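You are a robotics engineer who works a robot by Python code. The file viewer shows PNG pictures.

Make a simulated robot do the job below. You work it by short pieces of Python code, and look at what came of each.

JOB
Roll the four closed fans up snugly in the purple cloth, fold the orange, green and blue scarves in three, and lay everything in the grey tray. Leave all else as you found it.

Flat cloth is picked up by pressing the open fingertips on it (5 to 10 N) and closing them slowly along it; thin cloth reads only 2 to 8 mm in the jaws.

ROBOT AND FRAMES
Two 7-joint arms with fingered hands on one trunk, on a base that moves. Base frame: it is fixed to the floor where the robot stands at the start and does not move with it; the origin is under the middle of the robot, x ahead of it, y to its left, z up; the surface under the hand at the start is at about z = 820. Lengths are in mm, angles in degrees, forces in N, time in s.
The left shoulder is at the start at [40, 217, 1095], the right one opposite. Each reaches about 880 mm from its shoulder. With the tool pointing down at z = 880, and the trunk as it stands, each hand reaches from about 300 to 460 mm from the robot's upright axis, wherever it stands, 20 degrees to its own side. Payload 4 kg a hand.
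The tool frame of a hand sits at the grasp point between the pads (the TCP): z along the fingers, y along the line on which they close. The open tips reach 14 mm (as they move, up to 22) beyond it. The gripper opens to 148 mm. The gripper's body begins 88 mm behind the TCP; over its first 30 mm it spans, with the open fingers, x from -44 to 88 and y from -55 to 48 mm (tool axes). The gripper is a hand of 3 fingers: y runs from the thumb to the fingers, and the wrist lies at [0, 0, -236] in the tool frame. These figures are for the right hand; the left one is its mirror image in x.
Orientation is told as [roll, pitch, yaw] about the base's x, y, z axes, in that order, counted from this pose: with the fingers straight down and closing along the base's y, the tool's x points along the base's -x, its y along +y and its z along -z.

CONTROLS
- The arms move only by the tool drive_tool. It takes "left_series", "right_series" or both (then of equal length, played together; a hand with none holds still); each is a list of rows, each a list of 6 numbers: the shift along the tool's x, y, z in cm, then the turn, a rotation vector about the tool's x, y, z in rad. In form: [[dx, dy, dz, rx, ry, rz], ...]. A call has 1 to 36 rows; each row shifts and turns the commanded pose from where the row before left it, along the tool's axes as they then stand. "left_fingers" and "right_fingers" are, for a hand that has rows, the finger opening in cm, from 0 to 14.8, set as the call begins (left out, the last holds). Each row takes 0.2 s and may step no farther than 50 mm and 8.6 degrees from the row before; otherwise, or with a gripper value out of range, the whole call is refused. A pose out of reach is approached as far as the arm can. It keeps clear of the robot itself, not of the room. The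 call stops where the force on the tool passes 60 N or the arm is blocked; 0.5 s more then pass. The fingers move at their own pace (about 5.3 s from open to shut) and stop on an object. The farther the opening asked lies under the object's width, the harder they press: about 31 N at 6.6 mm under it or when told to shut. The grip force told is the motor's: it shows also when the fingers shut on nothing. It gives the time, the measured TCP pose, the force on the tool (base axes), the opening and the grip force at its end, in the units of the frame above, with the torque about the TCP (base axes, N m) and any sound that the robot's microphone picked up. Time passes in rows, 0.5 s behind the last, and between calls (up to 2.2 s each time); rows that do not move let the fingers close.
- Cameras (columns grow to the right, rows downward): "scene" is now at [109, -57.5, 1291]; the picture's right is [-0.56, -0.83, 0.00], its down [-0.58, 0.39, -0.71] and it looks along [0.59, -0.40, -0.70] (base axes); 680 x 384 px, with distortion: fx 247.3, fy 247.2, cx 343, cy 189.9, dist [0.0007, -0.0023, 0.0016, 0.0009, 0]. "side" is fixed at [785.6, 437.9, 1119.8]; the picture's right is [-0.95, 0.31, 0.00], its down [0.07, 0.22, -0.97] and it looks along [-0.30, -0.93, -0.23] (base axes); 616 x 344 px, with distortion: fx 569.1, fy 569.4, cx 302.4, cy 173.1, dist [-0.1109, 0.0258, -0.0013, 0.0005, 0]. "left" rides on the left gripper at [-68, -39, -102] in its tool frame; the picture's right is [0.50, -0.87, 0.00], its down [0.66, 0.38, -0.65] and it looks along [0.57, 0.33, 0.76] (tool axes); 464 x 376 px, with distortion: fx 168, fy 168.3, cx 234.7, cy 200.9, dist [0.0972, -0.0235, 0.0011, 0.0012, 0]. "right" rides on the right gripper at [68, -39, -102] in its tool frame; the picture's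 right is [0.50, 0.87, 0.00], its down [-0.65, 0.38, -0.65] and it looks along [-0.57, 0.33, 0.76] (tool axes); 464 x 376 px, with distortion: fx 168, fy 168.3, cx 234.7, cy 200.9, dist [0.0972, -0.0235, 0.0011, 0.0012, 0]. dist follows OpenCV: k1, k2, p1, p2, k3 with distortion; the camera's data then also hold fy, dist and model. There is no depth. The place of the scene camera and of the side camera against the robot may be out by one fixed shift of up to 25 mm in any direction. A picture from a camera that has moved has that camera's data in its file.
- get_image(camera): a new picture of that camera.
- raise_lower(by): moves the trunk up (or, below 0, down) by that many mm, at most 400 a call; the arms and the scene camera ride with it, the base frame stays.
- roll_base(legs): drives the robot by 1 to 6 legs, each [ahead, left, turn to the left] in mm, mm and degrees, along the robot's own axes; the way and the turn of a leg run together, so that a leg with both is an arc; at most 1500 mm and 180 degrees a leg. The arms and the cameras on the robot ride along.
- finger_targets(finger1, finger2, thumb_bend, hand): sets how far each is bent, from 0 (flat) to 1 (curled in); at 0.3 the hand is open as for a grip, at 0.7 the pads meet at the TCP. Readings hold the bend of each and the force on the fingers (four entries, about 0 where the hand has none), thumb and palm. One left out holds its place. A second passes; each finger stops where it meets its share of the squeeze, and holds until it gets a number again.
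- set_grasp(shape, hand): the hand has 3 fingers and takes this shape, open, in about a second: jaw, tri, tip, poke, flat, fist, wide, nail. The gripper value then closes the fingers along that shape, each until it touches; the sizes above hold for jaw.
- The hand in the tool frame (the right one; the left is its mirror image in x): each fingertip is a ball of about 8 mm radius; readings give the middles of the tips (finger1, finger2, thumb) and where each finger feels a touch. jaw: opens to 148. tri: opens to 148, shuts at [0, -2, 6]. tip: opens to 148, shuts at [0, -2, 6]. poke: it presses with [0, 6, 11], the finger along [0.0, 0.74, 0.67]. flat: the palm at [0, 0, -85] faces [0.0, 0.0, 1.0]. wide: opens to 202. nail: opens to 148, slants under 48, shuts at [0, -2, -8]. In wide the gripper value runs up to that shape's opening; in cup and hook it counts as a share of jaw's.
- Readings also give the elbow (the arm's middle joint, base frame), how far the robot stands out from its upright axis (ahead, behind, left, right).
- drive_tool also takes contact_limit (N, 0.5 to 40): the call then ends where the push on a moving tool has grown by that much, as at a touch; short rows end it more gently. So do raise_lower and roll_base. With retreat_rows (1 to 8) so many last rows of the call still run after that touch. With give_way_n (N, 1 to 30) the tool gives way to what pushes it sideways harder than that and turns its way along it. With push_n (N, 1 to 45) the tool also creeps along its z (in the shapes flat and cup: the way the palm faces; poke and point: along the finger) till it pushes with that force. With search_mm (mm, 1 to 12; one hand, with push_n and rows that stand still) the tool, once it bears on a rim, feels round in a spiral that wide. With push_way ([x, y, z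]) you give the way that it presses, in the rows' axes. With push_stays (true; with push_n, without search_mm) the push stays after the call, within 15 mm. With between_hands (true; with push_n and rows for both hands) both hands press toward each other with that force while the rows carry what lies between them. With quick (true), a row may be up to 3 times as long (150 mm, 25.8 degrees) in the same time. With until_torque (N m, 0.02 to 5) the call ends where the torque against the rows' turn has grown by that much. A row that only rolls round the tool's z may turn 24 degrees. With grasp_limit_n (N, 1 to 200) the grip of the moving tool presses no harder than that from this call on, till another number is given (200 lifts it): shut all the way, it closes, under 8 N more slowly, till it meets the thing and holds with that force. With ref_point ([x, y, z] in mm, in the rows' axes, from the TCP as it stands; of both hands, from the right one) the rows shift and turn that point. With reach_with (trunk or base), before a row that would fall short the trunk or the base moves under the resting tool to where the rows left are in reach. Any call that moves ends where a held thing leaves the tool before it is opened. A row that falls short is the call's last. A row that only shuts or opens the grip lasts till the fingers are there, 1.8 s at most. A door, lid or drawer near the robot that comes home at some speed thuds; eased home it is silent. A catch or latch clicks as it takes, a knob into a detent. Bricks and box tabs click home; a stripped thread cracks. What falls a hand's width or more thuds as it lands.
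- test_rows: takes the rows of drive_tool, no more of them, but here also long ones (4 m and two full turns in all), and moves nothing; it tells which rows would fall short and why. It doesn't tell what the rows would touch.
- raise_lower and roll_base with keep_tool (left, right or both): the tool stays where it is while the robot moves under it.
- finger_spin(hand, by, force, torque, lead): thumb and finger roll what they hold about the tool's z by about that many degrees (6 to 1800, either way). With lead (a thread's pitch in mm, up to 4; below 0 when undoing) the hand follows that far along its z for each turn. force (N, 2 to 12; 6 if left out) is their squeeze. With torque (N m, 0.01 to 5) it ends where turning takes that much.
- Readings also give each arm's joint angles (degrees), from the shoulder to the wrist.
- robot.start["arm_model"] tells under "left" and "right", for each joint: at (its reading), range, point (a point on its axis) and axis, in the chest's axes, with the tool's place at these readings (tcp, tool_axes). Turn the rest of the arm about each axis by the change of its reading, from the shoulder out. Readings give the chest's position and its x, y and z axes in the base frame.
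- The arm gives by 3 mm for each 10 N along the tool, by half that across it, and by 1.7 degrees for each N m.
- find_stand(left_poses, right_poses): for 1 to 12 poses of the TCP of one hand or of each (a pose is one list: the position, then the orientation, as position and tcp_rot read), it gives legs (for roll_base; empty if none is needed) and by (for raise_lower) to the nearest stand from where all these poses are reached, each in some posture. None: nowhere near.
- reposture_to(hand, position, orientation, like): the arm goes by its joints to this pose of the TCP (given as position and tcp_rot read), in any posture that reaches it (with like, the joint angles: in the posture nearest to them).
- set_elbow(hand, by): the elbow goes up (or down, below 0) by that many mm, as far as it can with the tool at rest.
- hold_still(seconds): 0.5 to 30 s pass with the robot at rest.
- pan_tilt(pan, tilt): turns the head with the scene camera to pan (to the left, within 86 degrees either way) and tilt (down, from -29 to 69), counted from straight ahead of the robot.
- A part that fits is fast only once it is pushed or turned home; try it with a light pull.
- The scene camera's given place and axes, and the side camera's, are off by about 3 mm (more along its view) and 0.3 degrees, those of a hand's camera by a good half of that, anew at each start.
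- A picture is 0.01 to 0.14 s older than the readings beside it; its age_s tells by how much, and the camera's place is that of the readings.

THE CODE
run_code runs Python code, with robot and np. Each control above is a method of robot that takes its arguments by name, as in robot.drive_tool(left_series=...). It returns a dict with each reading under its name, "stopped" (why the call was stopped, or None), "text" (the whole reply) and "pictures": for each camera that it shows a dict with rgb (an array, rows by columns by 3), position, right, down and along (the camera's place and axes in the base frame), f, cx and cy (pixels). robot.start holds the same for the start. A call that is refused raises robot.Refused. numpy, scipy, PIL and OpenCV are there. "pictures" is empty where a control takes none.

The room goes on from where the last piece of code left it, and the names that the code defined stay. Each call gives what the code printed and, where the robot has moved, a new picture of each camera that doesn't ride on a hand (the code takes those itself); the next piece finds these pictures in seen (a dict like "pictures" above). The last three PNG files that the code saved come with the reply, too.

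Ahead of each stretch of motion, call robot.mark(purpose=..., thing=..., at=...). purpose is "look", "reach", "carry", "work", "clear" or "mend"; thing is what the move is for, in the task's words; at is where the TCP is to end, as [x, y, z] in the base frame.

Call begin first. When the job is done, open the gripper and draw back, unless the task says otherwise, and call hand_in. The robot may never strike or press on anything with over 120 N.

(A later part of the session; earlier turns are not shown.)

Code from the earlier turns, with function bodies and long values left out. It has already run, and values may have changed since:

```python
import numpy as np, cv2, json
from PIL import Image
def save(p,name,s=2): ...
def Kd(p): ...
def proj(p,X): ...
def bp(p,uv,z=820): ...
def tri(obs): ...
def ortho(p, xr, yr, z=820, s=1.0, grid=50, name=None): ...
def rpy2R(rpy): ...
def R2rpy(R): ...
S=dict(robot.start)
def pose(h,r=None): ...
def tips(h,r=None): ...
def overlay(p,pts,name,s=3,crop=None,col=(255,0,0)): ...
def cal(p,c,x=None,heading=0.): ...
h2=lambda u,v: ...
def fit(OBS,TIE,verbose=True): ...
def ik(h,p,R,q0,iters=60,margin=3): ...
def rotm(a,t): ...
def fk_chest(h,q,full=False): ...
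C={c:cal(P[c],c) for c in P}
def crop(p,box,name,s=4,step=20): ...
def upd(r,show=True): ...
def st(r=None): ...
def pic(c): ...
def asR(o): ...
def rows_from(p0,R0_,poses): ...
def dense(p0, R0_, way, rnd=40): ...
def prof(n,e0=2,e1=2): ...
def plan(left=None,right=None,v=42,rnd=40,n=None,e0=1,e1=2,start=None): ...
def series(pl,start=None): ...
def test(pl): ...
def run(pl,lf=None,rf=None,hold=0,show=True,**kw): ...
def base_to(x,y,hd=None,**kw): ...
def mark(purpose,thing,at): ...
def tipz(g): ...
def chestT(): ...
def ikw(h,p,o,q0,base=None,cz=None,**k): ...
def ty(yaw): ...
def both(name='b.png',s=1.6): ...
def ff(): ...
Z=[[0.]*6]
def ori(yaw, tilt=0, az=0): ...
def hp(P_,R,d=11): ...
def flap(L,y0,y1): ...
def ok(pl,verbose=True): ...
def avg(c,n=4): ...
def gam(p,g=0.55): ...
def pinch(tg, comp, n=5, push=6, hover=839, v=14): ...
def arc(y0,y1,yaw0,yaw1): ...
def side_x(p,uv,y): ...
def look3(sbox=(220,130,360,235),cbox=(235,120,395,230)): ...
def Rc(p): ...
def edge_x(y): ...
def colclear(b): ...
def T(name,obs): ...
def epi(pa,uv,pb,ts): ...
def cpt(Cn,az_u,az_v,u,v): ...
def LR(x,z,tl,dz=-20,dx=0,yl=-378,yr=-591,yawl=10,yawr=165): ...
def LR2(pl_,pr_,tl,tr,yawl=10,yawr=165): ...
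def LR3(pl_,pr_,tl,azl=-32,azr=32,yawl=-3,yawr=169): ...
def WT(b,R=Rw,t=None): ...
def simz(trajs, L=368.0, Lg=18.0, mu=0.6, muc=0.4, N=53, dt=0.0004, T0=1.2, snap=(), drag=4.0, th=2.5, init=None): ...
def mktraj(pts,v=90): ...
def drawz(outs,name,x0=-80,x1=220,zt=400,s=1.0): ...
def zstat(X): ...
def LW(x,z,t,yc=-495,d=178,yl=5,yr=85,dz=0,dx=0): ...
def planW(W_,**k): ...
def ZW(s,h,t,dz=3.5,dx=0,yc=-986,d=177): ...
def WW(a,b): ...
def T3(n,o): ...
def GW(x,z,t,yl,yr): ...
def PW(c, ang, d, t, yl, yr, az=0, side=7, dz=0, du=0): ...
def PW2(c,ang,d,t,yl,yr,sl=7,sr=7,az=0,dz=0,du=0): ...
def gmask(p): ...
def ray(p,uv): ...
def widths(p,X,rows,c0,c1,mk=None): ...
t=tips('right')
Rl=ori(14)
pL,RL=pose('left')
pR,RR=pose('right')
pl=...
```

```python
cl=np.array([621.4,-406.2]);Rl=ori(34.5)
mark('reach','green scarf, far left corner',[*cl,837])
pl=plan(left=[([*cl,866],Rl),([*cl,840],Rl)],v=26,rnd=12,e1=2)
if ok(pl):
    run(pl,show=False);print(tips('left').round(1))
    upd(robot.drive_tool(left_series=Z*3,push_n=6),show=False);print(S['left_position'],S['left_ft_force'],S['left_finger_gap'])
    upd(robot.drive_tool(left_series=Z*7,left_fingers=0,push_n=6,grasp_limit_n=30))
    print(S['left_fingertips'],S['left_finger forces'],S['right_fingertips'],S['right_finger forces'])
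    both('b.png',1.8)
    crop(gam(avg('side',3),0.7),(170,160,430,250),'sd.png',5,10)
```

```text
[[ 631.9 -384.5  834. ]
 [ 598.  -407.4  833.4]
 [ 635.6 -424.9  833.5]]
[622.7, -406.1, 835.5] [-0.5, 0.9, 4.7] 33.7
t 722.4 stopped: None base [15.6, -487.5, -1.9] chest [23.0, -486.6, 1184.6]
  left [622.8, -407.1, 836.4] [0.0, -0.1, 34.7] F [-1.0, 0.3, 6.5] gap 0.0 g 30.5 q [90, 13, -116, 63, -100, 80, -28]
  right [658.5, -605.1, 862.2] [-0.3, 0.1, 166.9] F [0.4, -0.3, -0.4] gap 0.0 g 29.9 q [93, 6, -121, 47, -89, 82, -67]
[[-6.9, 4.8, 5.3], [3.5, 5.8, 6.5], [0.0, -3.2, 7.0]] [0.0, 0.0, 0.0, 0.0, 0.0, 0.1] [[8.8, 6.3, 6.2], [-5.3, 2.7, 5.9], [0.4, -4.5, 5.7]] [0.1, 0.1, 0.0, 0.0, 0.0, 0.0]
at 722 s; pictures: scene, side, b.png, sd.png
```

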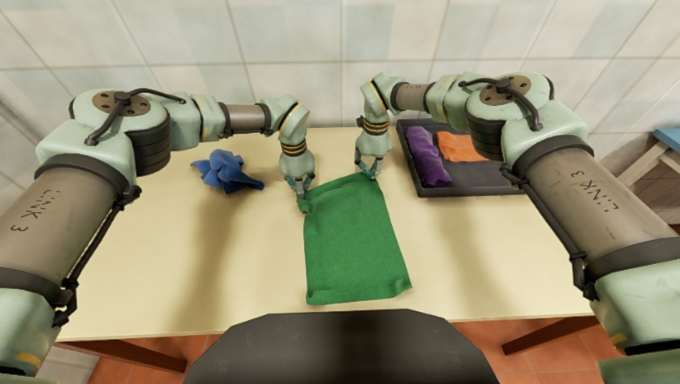

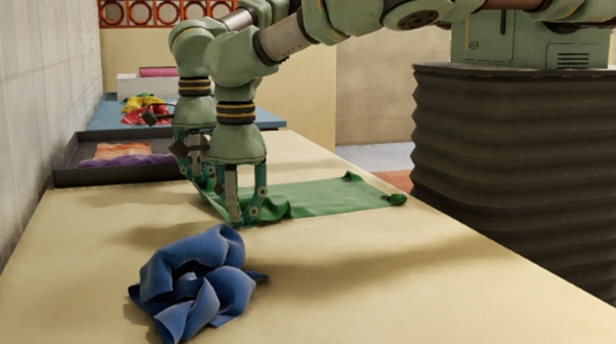

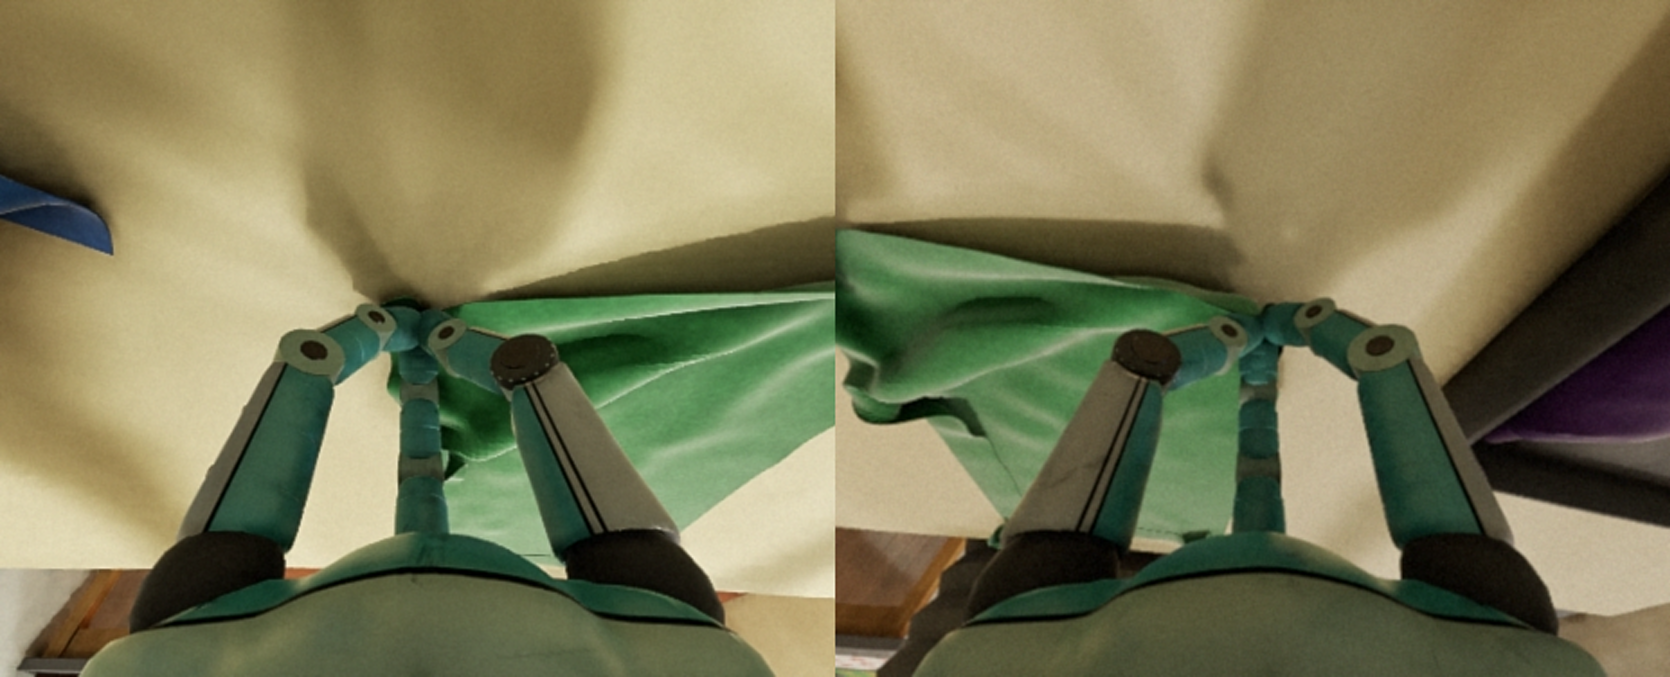

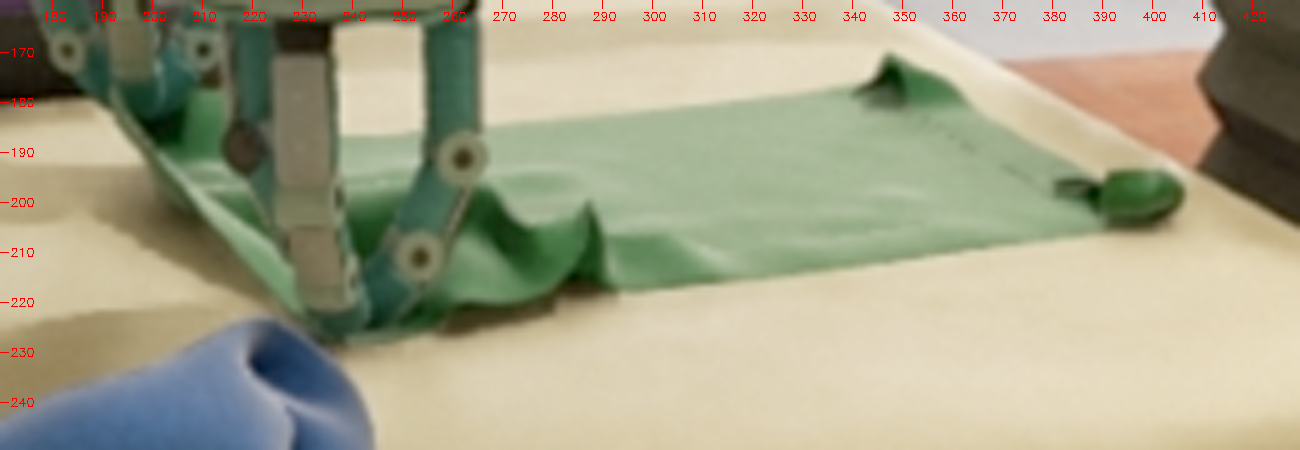

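```python
mark('carry','green scarf',[632,-410,875])
pl=plan(left=[([628,-412,876],ori(28))],right=[([650,-603,880],ori(168))],v=16,e0=2)
if ok(pl):
    run(pl)
    both('b.png',1.8)
    crop(gam(avg('side',3),0.7),(170,160,430,250),'sd.png',5,10)
```

```text
t 724.7 stopped: None base [15.6, -487.5, -1.9] chest [23.9, -486.5, 1184.6]
  left [626.3, -410.2, 873.4] [0.1, 0.1, 28.1] F [0.0, 0.6, -0.5] gap 0.0 g 2.8 q [94, 13, -116, 64, -99, 83, -36]
  right [649.8, -603.0, 880.4] [0.0, 0.1, 168.1] F [0.5, 0.0, -0.4] gap 0.0 g 29.8 q [96, 8, -122, 53, -90, 82, -65]
   err left [-1.7  1.8 -2.6] 0.2 rows 4
   err right [-0.2  0.   0.4] 0.1 rows 4
at 725 s; pictures: scene, side, b.png, sd.png
```

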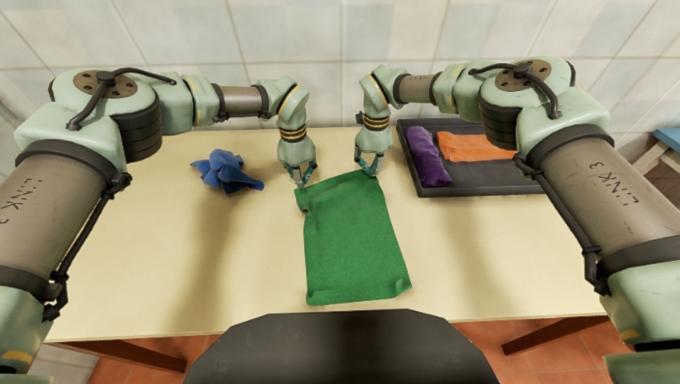

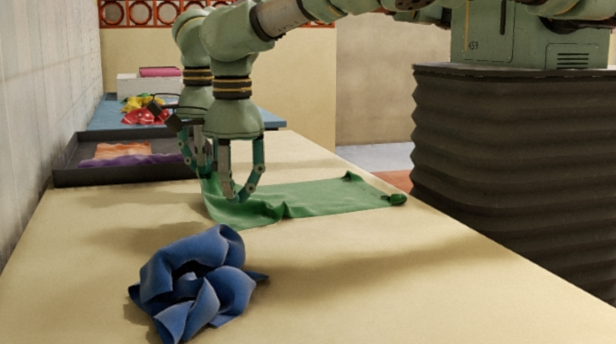

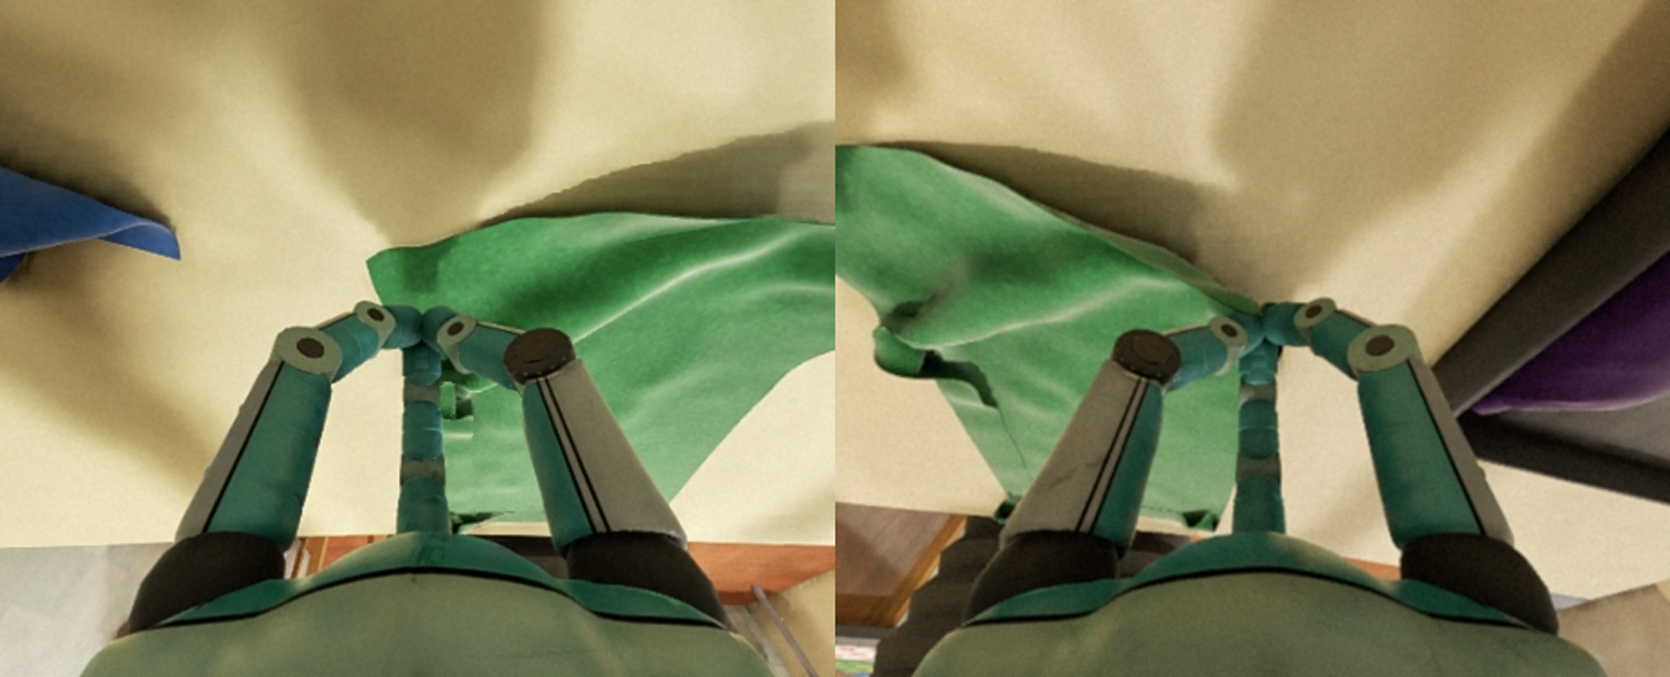

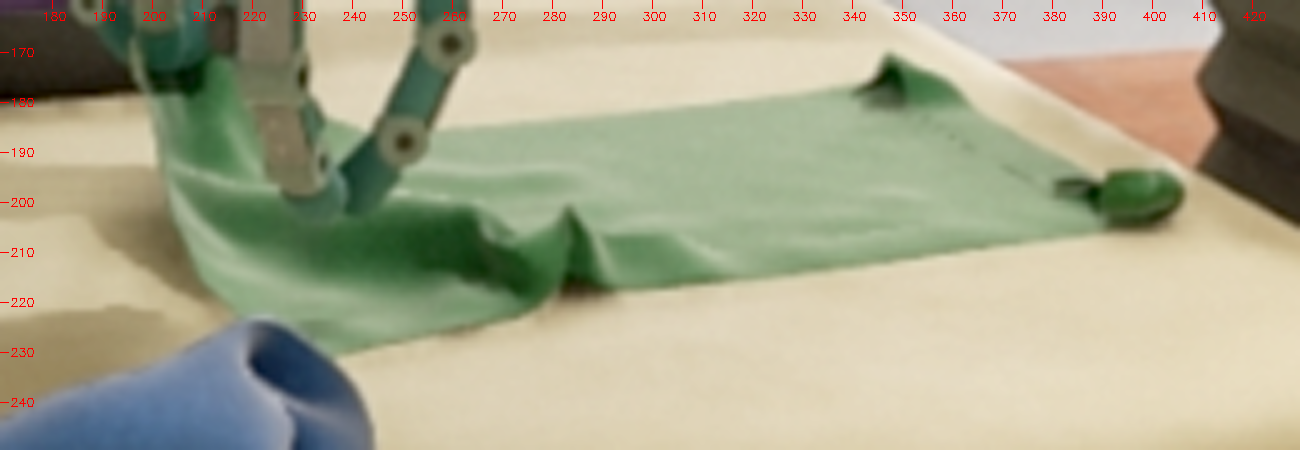

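```python
mark('mend','green scarf, far left corner',[615,-405,870])
pl=plan(left=[([618,-408,872],ori(32))],right=[([642,-580,852],ori(170))],v=9,e0=1,e1=2)
if ok(pl):
    run(pl,lf=36,hold=1)
    avg('left',4);both('b.png',1.8)
    ortho(gam(avg('left',4),0.8),(540,700),(-480,-320),z=824,s=6,grid=20,name='o.png')
    crop(gam(avg('side',3),0.7),(170,160,430,250),'sd.png',5,10)
```

```text
t 726.4 stopped: None base [15.6, -487.5, -1.9] chest [23.9, -486.4, 1184.6]
  left [618.3, -408.6, 871.9] [-0.1, 0.0, 31.6] F [0.4, 0.3, -0.2] gap 35.6 g 0.1 q [95, 14, -115, 68, -100, 82, -30]
  right [641.8, -579.7, 851.6] [0.1, -0.2, 169.9] F [0.4, -0.5, 0.7] gap 0.0 g 30.0 q [92, 6, -121, 52, -90, 80, -63]
   err left [ 0.3 -0.6 -0.1] 0.4 rows 7
   err right [-0.2  0.3 -0.4] 0.2 rows 7
at 726 s; pictures: scene, side, b.png, o.png, sd.png
```

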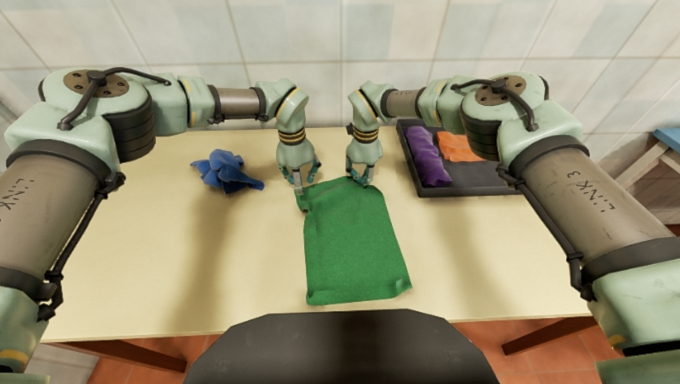

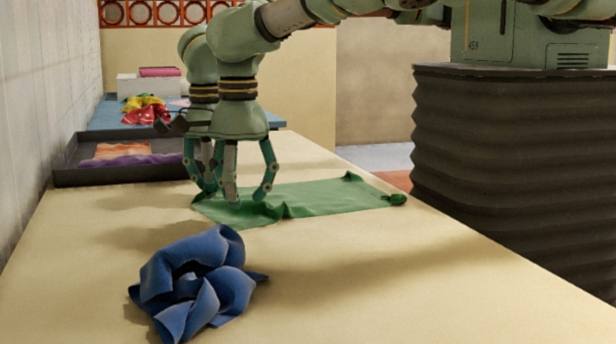

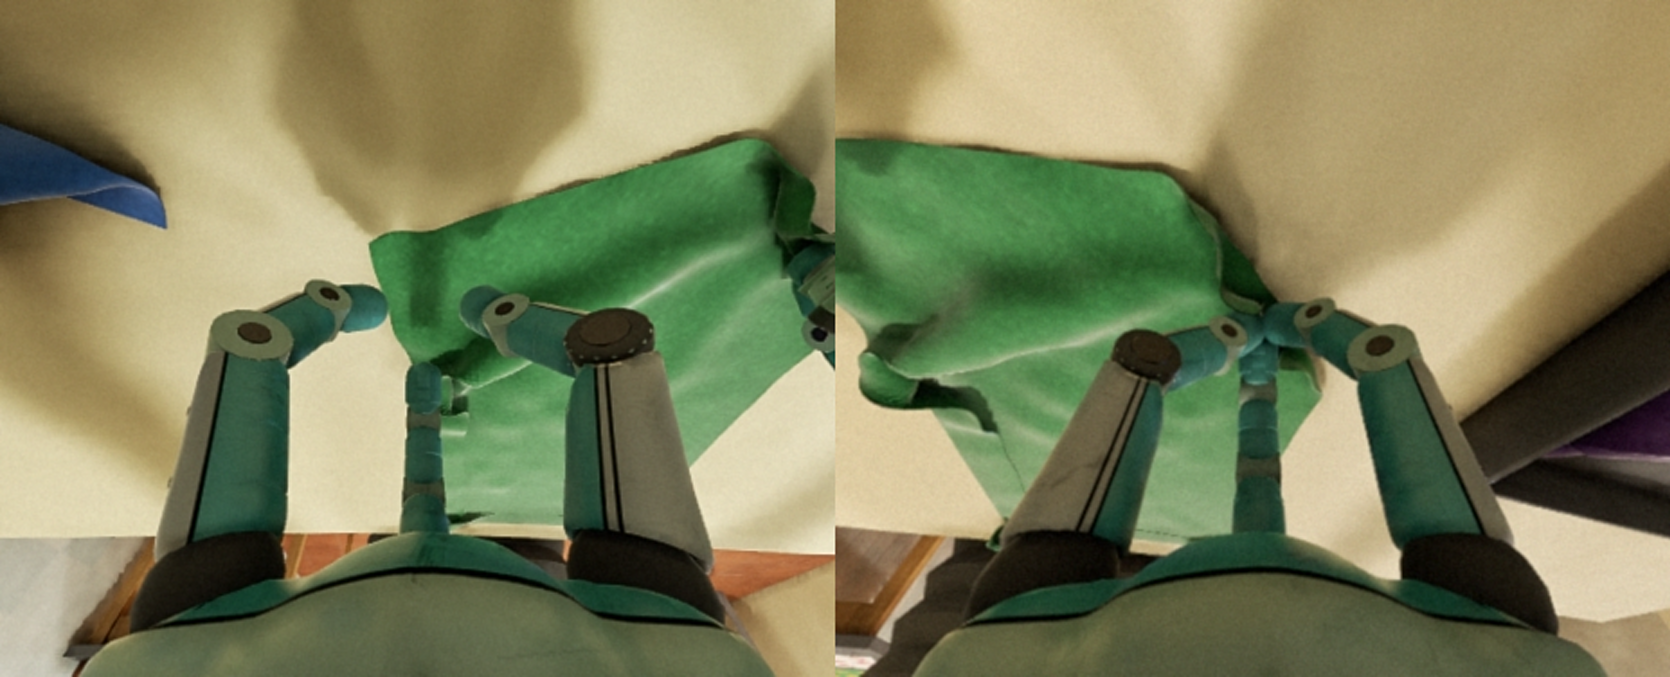

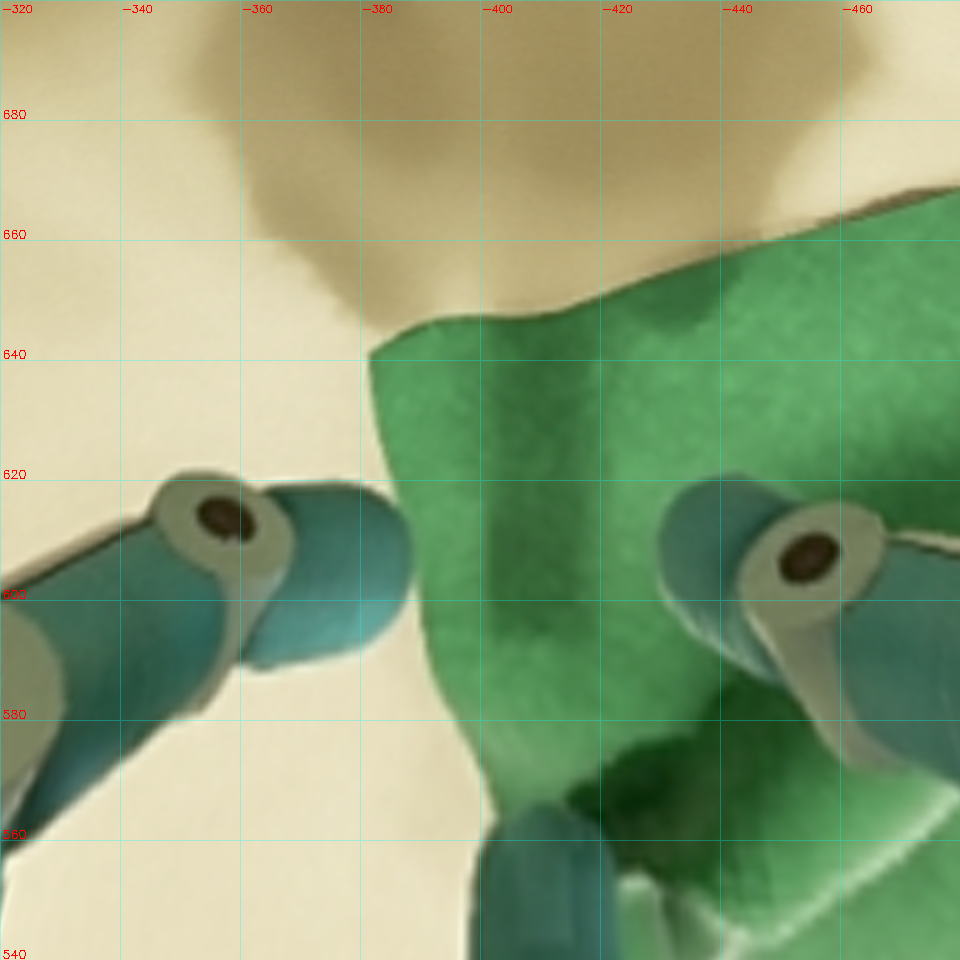

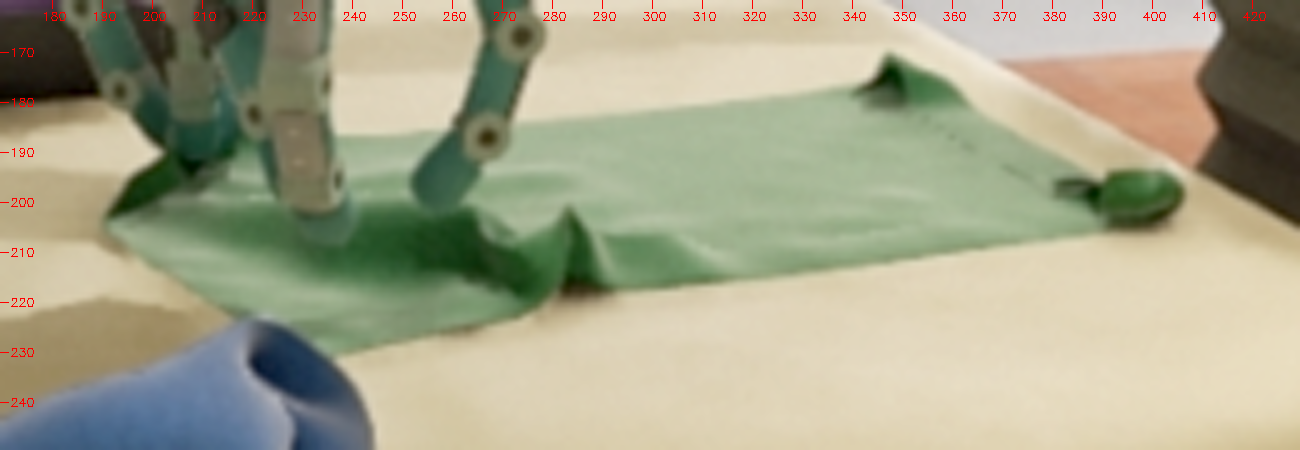

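```python
cl=np.array([621.,-412.5]);Rl=ori(28)
mark('reach','green scarf, far left corner',[*cl,837])
pl=plan(left=[([*cl,858],Rl),([*cl,840],Rl)],v=18,rnd=8,e1=2)
if ok(pl):
    run(pl,show=False);print(tips('left').round(1))
    upd(robot.drive_tool(left_series=Z*4,push_n=6),show=False);print(S['left_position'],S['left_ft_force'],S['left_finger_gap'])
    upd(robot.drive_tool(left_series=Z*8,left_fingers=0,push_n=6,grasp_limit_n=30))
    print(S['left_fingertips'],S['left_finger forces'],S['right_fingertips'],S['right_finger forces'])
    both('b.png',1.8)
    crop(gam(avg('side',3),0.7),(170,160,430,250),'sd.png',5,10)
```

```text
[[ 635.  -389.4  833.9]
 [ 595.1 -410.8  834.3]
 [ 632.9 -434.4  833.8]]
[620.9, -412.2, 835.6] [-0.9, 1.3, 7.2] 35.8
t 732.0 stopped: None base [15.6, -487.5, -1.9] chest [23.3, -486.6, 1184.6]
  left [622.4, -412.4, 836.4] [0.1, -0.5, 28.3] F [0.9, 0.8, 6.0] gap 0.0 g 29.7 q [91, 12, -116, 64, -100, 80, -34]
  right [641.6, -579.7, 851.6] [0.1, -0.2, 169.9] F [0.4, -0.9, 0.5] gap 0.0 g 30.3 q [92, 5, -121, 52, -90, 80, -63]
[[-7.8, 4.8, 6.1], [8.1, 5.9, 6.1], [0.4, -7.0, 7.0]] [0.0, 0.0, 0.0, 0.0, 0.0, 0.0] [[8.8, 6.3, 6.2], [-5.3, 2.7, 5.9], [0.4, -4.5, 5.7]] [0.0, 0.0, 0.1, 0.1, 0.0, 0.0]
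at 732 s; pictures: scene, side, b.png, sd.png
```

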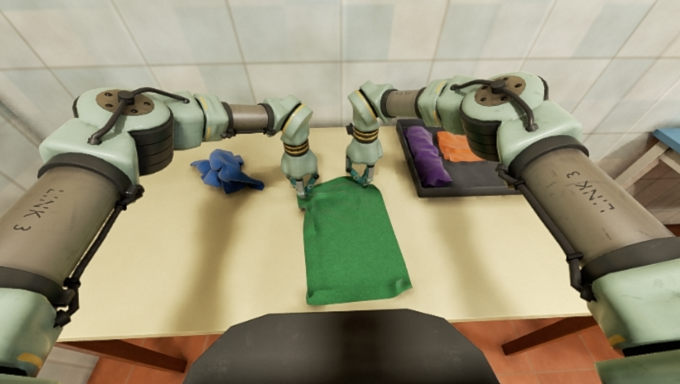

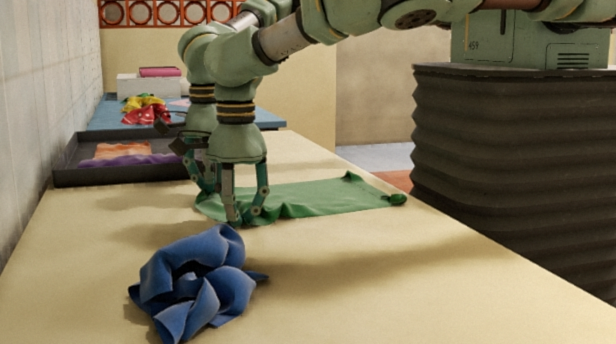

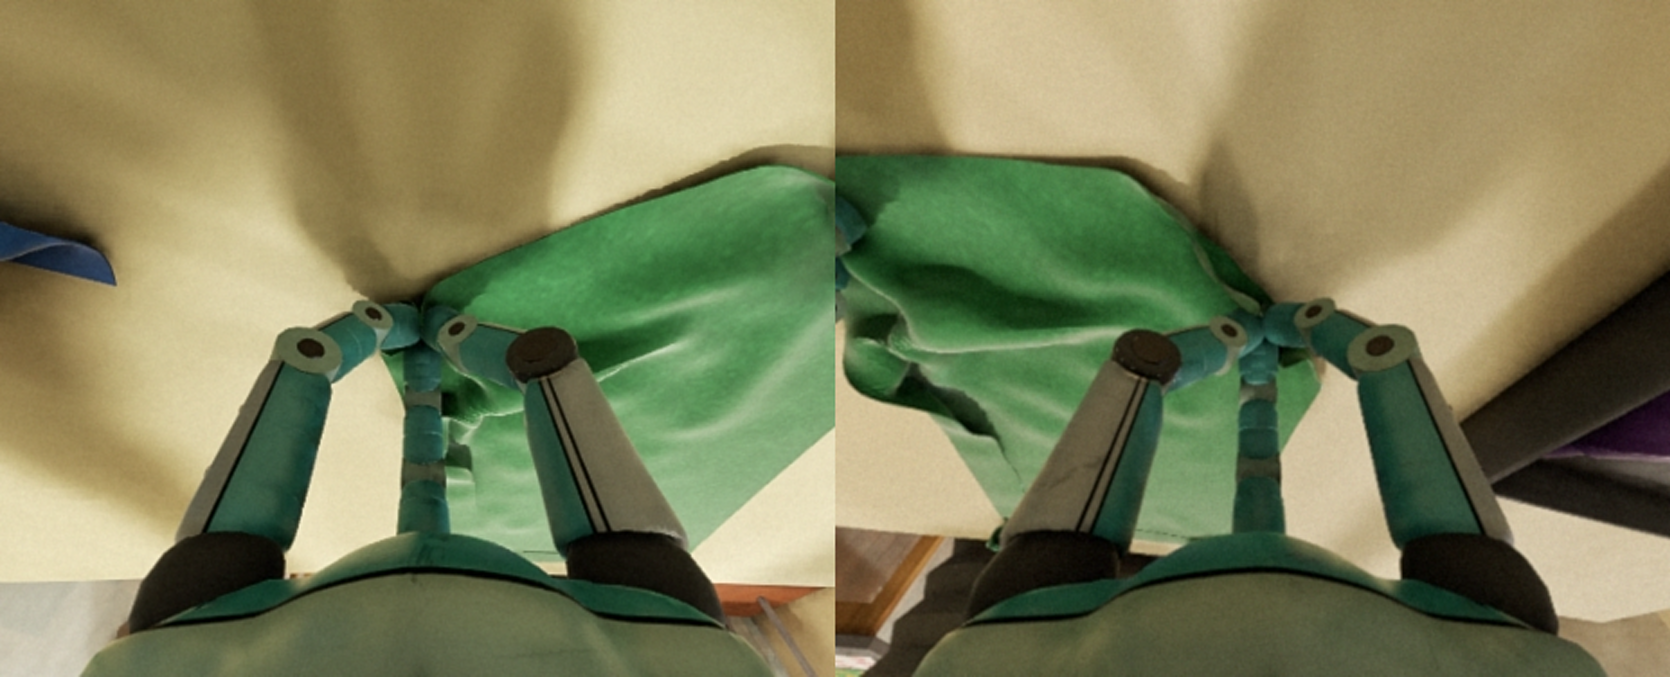

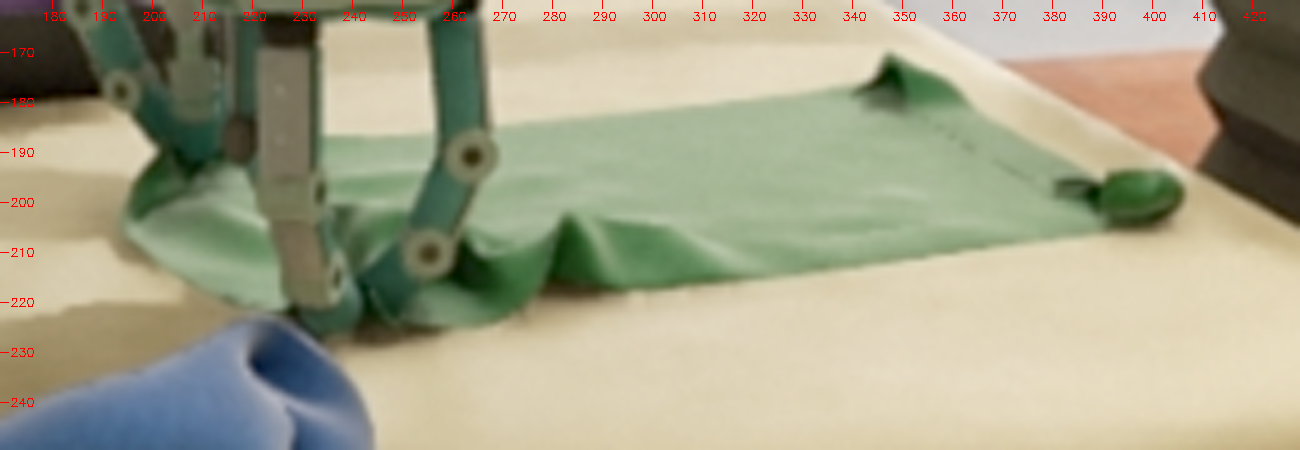

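```python
mark('carry','green scarf',[640,-410,1275])
W1=[PW2([628,-498,872],4,178,0,20,166,0,0)]
pl=planW(W1,v=22,e0=2,e1=1)
if ok(pl):
    run(pl)
    if S['left_gripper_force']>20 and S['right_gripper_force']>20:
        W1=[PW2([600,-500,1020],0,188,8,16,166,2,2),PW2([605,-502,1160],-1.9,192,20,15,165,3,3),PW2([640,-504,1272],-1.9,194,30,15,165,4,4)]
        pl=planW(W1,v=36,rnd=50,e0=1,e1=3)
        if ok(pl): run(pl,hold=2)
    avg('scene',3);avg('side',3);both('b.png',1.8)
    crop(gam(C['scene'],0.8),(250,0,450,260),'sc.png',4,10)
    crop(gam(C['side'],0.7),(150,0,430,250),'sd.png',4,10)
```

```text
t 733.3 stopped: None base [15.6, -487.5, -1.9] chest [24.1, -486.5, 1184.5]
  left [620.6, -408.9, 881.9] [-0.1, 0.3, 23.8] F [0.1, 0.0, -0.1] gap 0.0 g 30.5 q [96, 14, -115, 67, -99, 83, -39]
  right [634.6, -587.1, 884.2] [0.1, -0.2, 169.9] F [0.3, 0.0, -0.4] gap 0.0 g 30.1 q [97, 8, -121, 58, -90, 82, -61]
   err left [-1.2  0.3 -3.1] 0.4 rows 3
   err right [ 0.4 -0.3 -0.8] 0.2 rows 3
t 736.5 stopped: None base [15.6, -487.5, -1.9] chest [22.7, -486.7, 1184.5]
  left [636.1, -407.3, 1283.7] [-11.2, -27.9, 15.0] F [0.1, -1.5, -1.0] gap 0.0 g 29.8 q [133, 18, -108, 73, -100, 94, -53]
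  right [627.4, -602.6, 1284.0] [-13.3, 27.8, 161.1] F [0.1, 2.9, -0.7] gap 0.0 g 30.4 q [136, 19, -112, 74, -94, 89, -51]
   err left [-0.7 -1.2  0.5] 0.3 rows 15
   err right [-2.9 -0.7  0.8] 0.3 rows 15
at 738 s; pictures: scene, side, b.png, sc.png, sd.png
```

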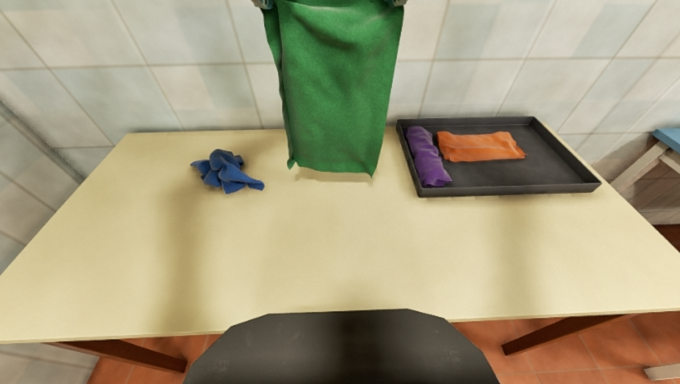

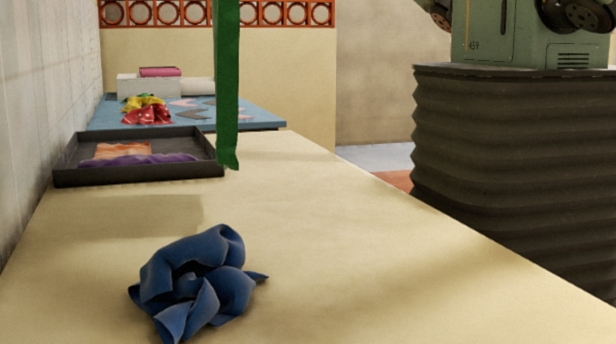

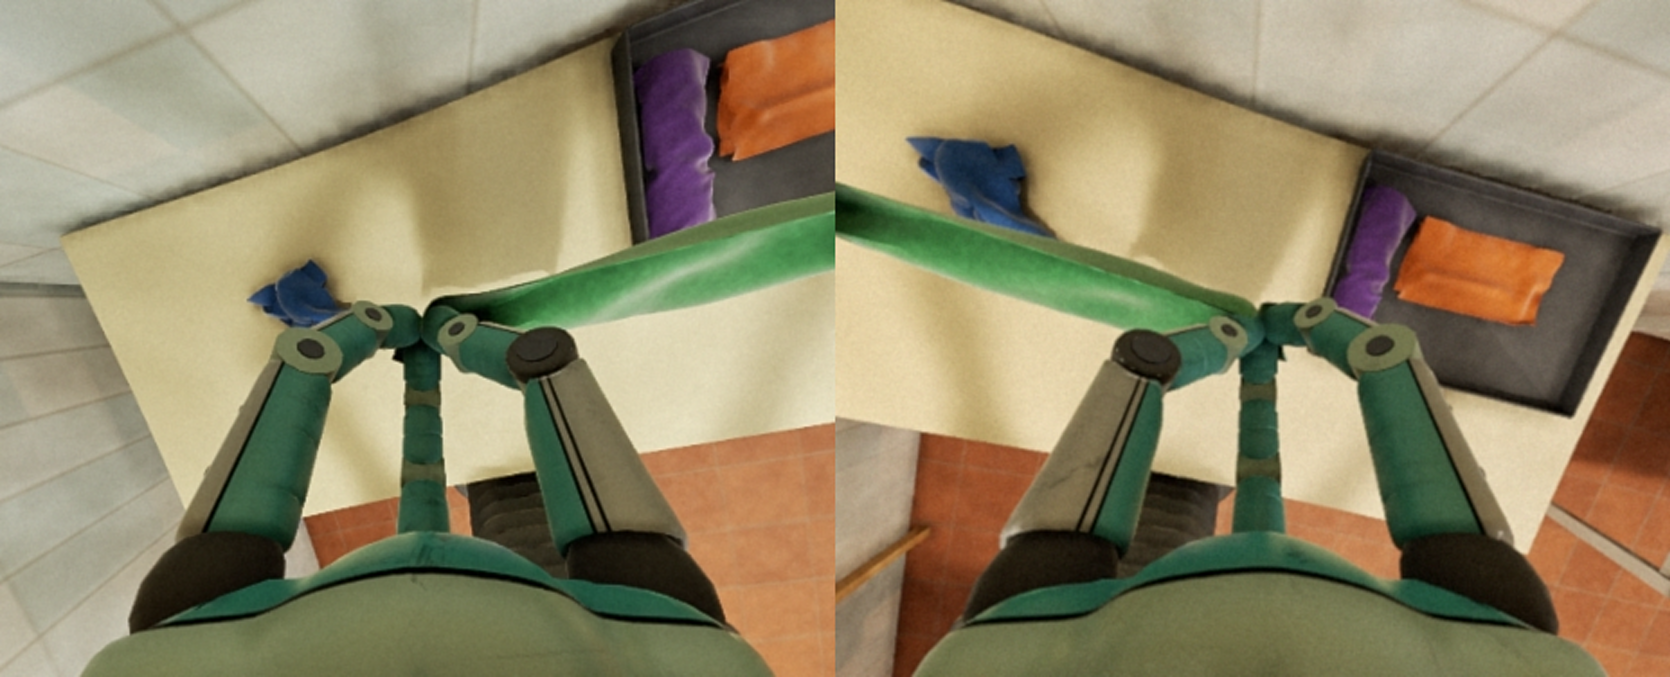

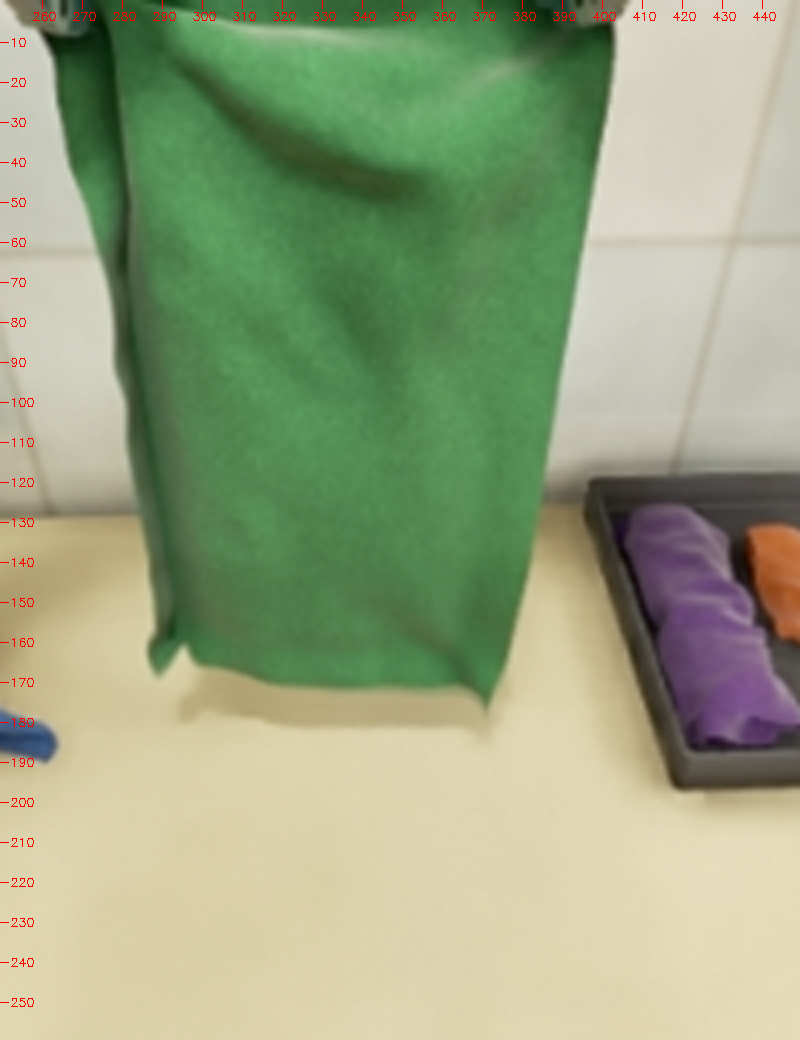

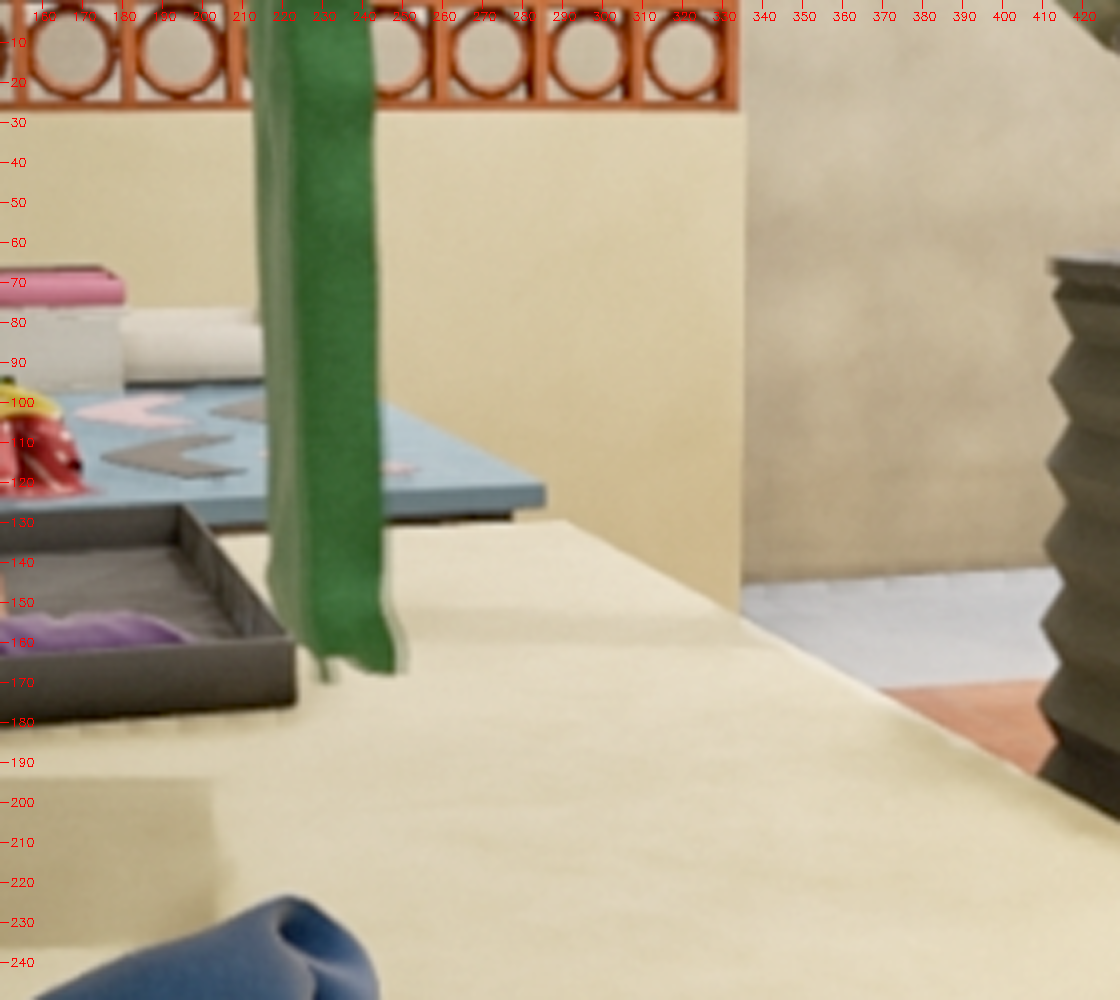

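```python
avg('scene',10);avg('side',10)
crop(gam(C['scene'],0.7),(255,0,335,185),'sc.png',6,10)
crop(gam(C['side'],0.55),(200,115,270,185),'sd.png',12,10)
crop(gam(C['scene'],0.7),(275,130,395,190),'o.png',11,10)
widths(C['scene'],610,range(10,175,15),255,410)
```

```text
10 [-398. 1266.] [-619. 1262.] w 220
25 [-397. 1246.] [-619. 1241.] w 222
40 [-397. 1225.] [-619. 1219.] w 223
55 [-400. 1202.] [-618. 1196.] w 218
70 [-405. 1176.] [-618. 1170.] w 213
85 [-403. 1149.] [-617. 1141.] w 214
100 [-403. 1119.] [-617. 1110.] w 214
115 [-397. 1086.] [-616. 1076.] w 218
130 [-397. 1049.] [-616. 1039.] w 219
145 [-397. 1009.] [-614.  997.] w 217
160 [-387.  964.] [-609.  950.] w 222
at 738 s; pictures: sc.png, sd.png, o.png
```

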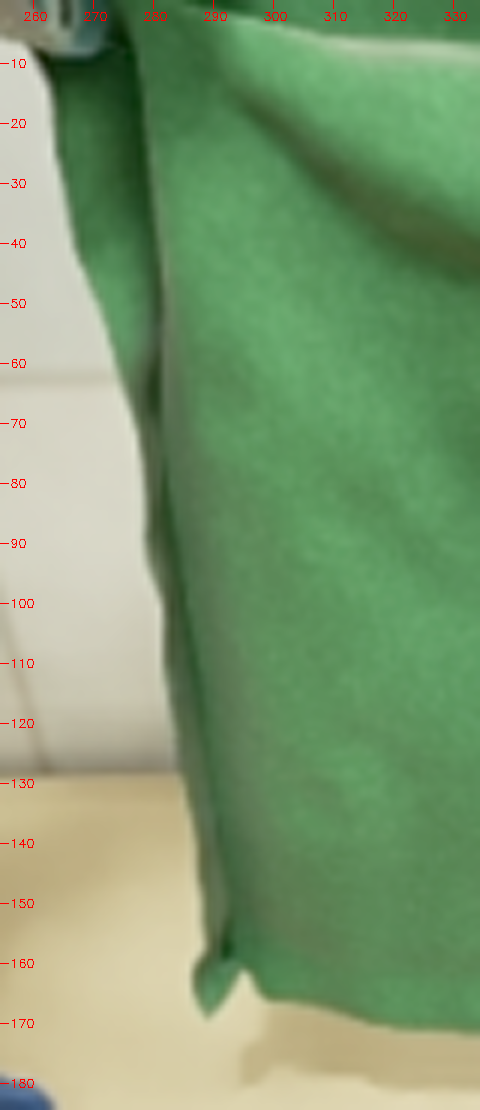

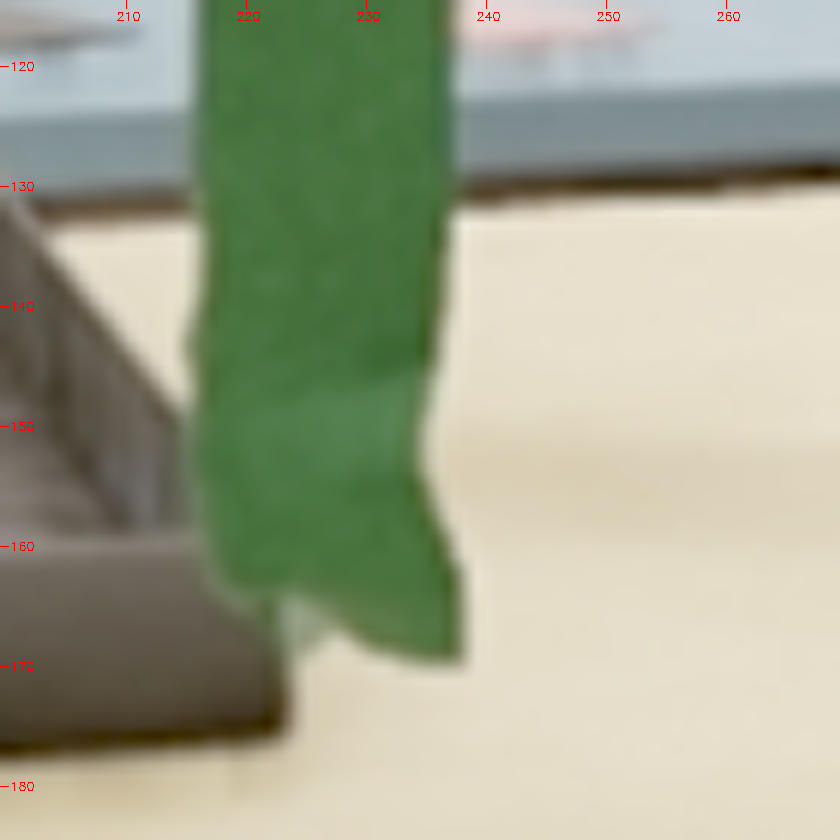

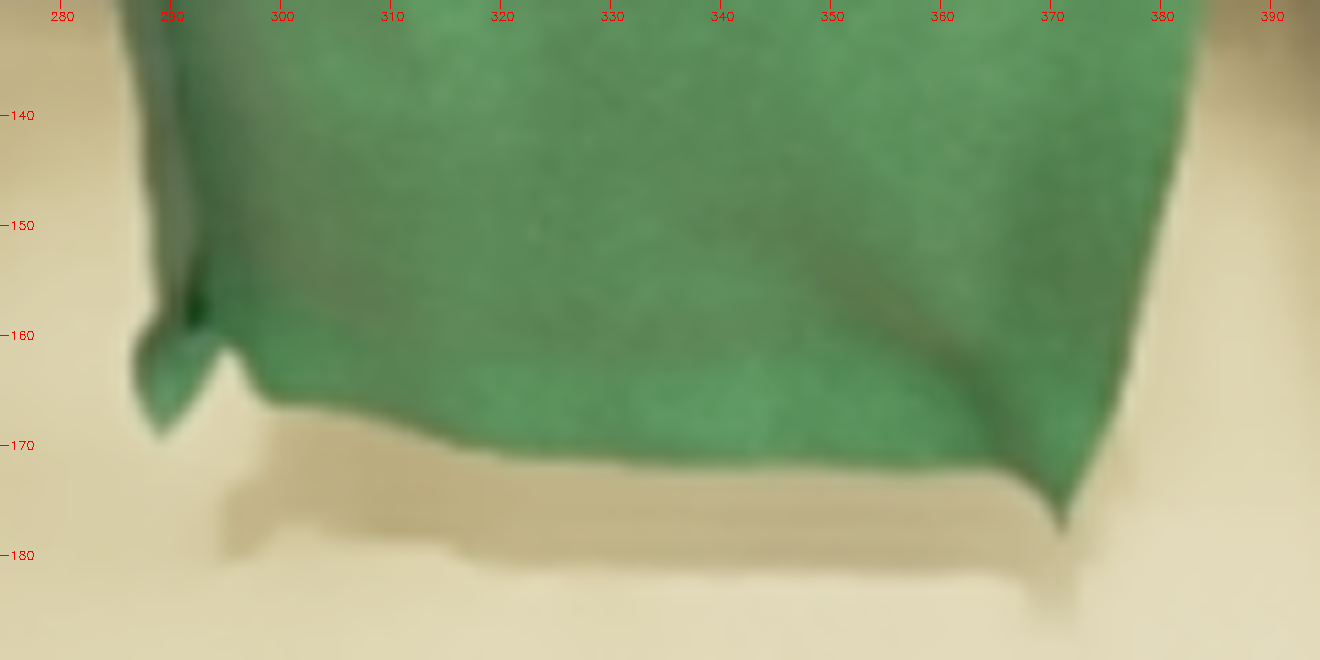

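```python
T3('BR',[(C['scene'],[371,178]),(C['side'],[223,171])]);T3('BL',[(C['scene'],[289,169]),(C['side'],[238,170])])
print(side_x(C['side'],[[216,150],[219,163]],-400),bp(C['scene'],[340,172],890),bp(C['scene'],[340,172],900))
tr=[];X0=600
for (x0,a,za,b,zb,c,zc) in [(790,570,1097,745,962,690,910),(790,555,1097,745,962,690,910),(790,570,1105,760,962,700,912),(790,560,1090,760,965,700,912)]:
    tr.append(mktraj([(x0-X0,1240-826,215),(x0-X0,1208-826,215),(x0-60-X0,1192-826,215),(a-X0,za-826,205),(b-X0,zb-826,215),(c-X0,zc-826,220),(620-X0,872-826,220)]))
o=simz(tr+tr,L=390,N=56,Lg=[18]*4+[12]*4,snap=np.arange(0,8,0.6))
for z in zstat(o[-1]): print(z)
print('hang',414-o[0][:,-1].imag,o[0][:,-1].real)
drawz(o,'a.png',s=1.0,zt=430)
```

```text
BR [ 615. -598.  871.] [7.8, 7.8]
BL [ 626. -381.  916.] [1.8, 1.8]
[[ 653.8 -400.   943.7]
 [ 649.9 -400.   923.6]] [ 635.62115149 -515.45190352  890.        ] [ 625.24342935 -514.98774119  900.        ]
{'free': 162, 'folds': [9, 105, 12], 'hold': 20, 'hmax': 21}
{'free': 145, 'folds': [0, 102, 12], 'hold': 20, 'hmax': 21}
{'free': 151, 'folds': [10, 112, 12], 'hold': 20, 'hmax': 21}
{'free': 159, 'folds': [13, 112, 13], 'hold': 20, 'hmax': 21}
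{'free': 161, 'folds': [7, 105, 13], 'hold': 20, 'hmax': 21}
{'free': 147, 'folds': [-1, 104, 13], 'hold': 20, 'hmax': 21}
{'free': 152, 'folds': [10, 112, 13], 'hold': 20, 'hmax': 21}
{'free': 159, 'folds': [11, 111, 13], 'hold': 20, 'hmax': 21}
hang [391.00639662 391.00639662 391.00639662 391.00639662 391.12344416
 391.12344416 391.12344416 391.12344416] [183.04421655 183.04421655 183.04421655 183.04421655 184.1155293
 184.1155293  184.1155293  184.1155293 ]
at 738 s; pictures: a.png
```

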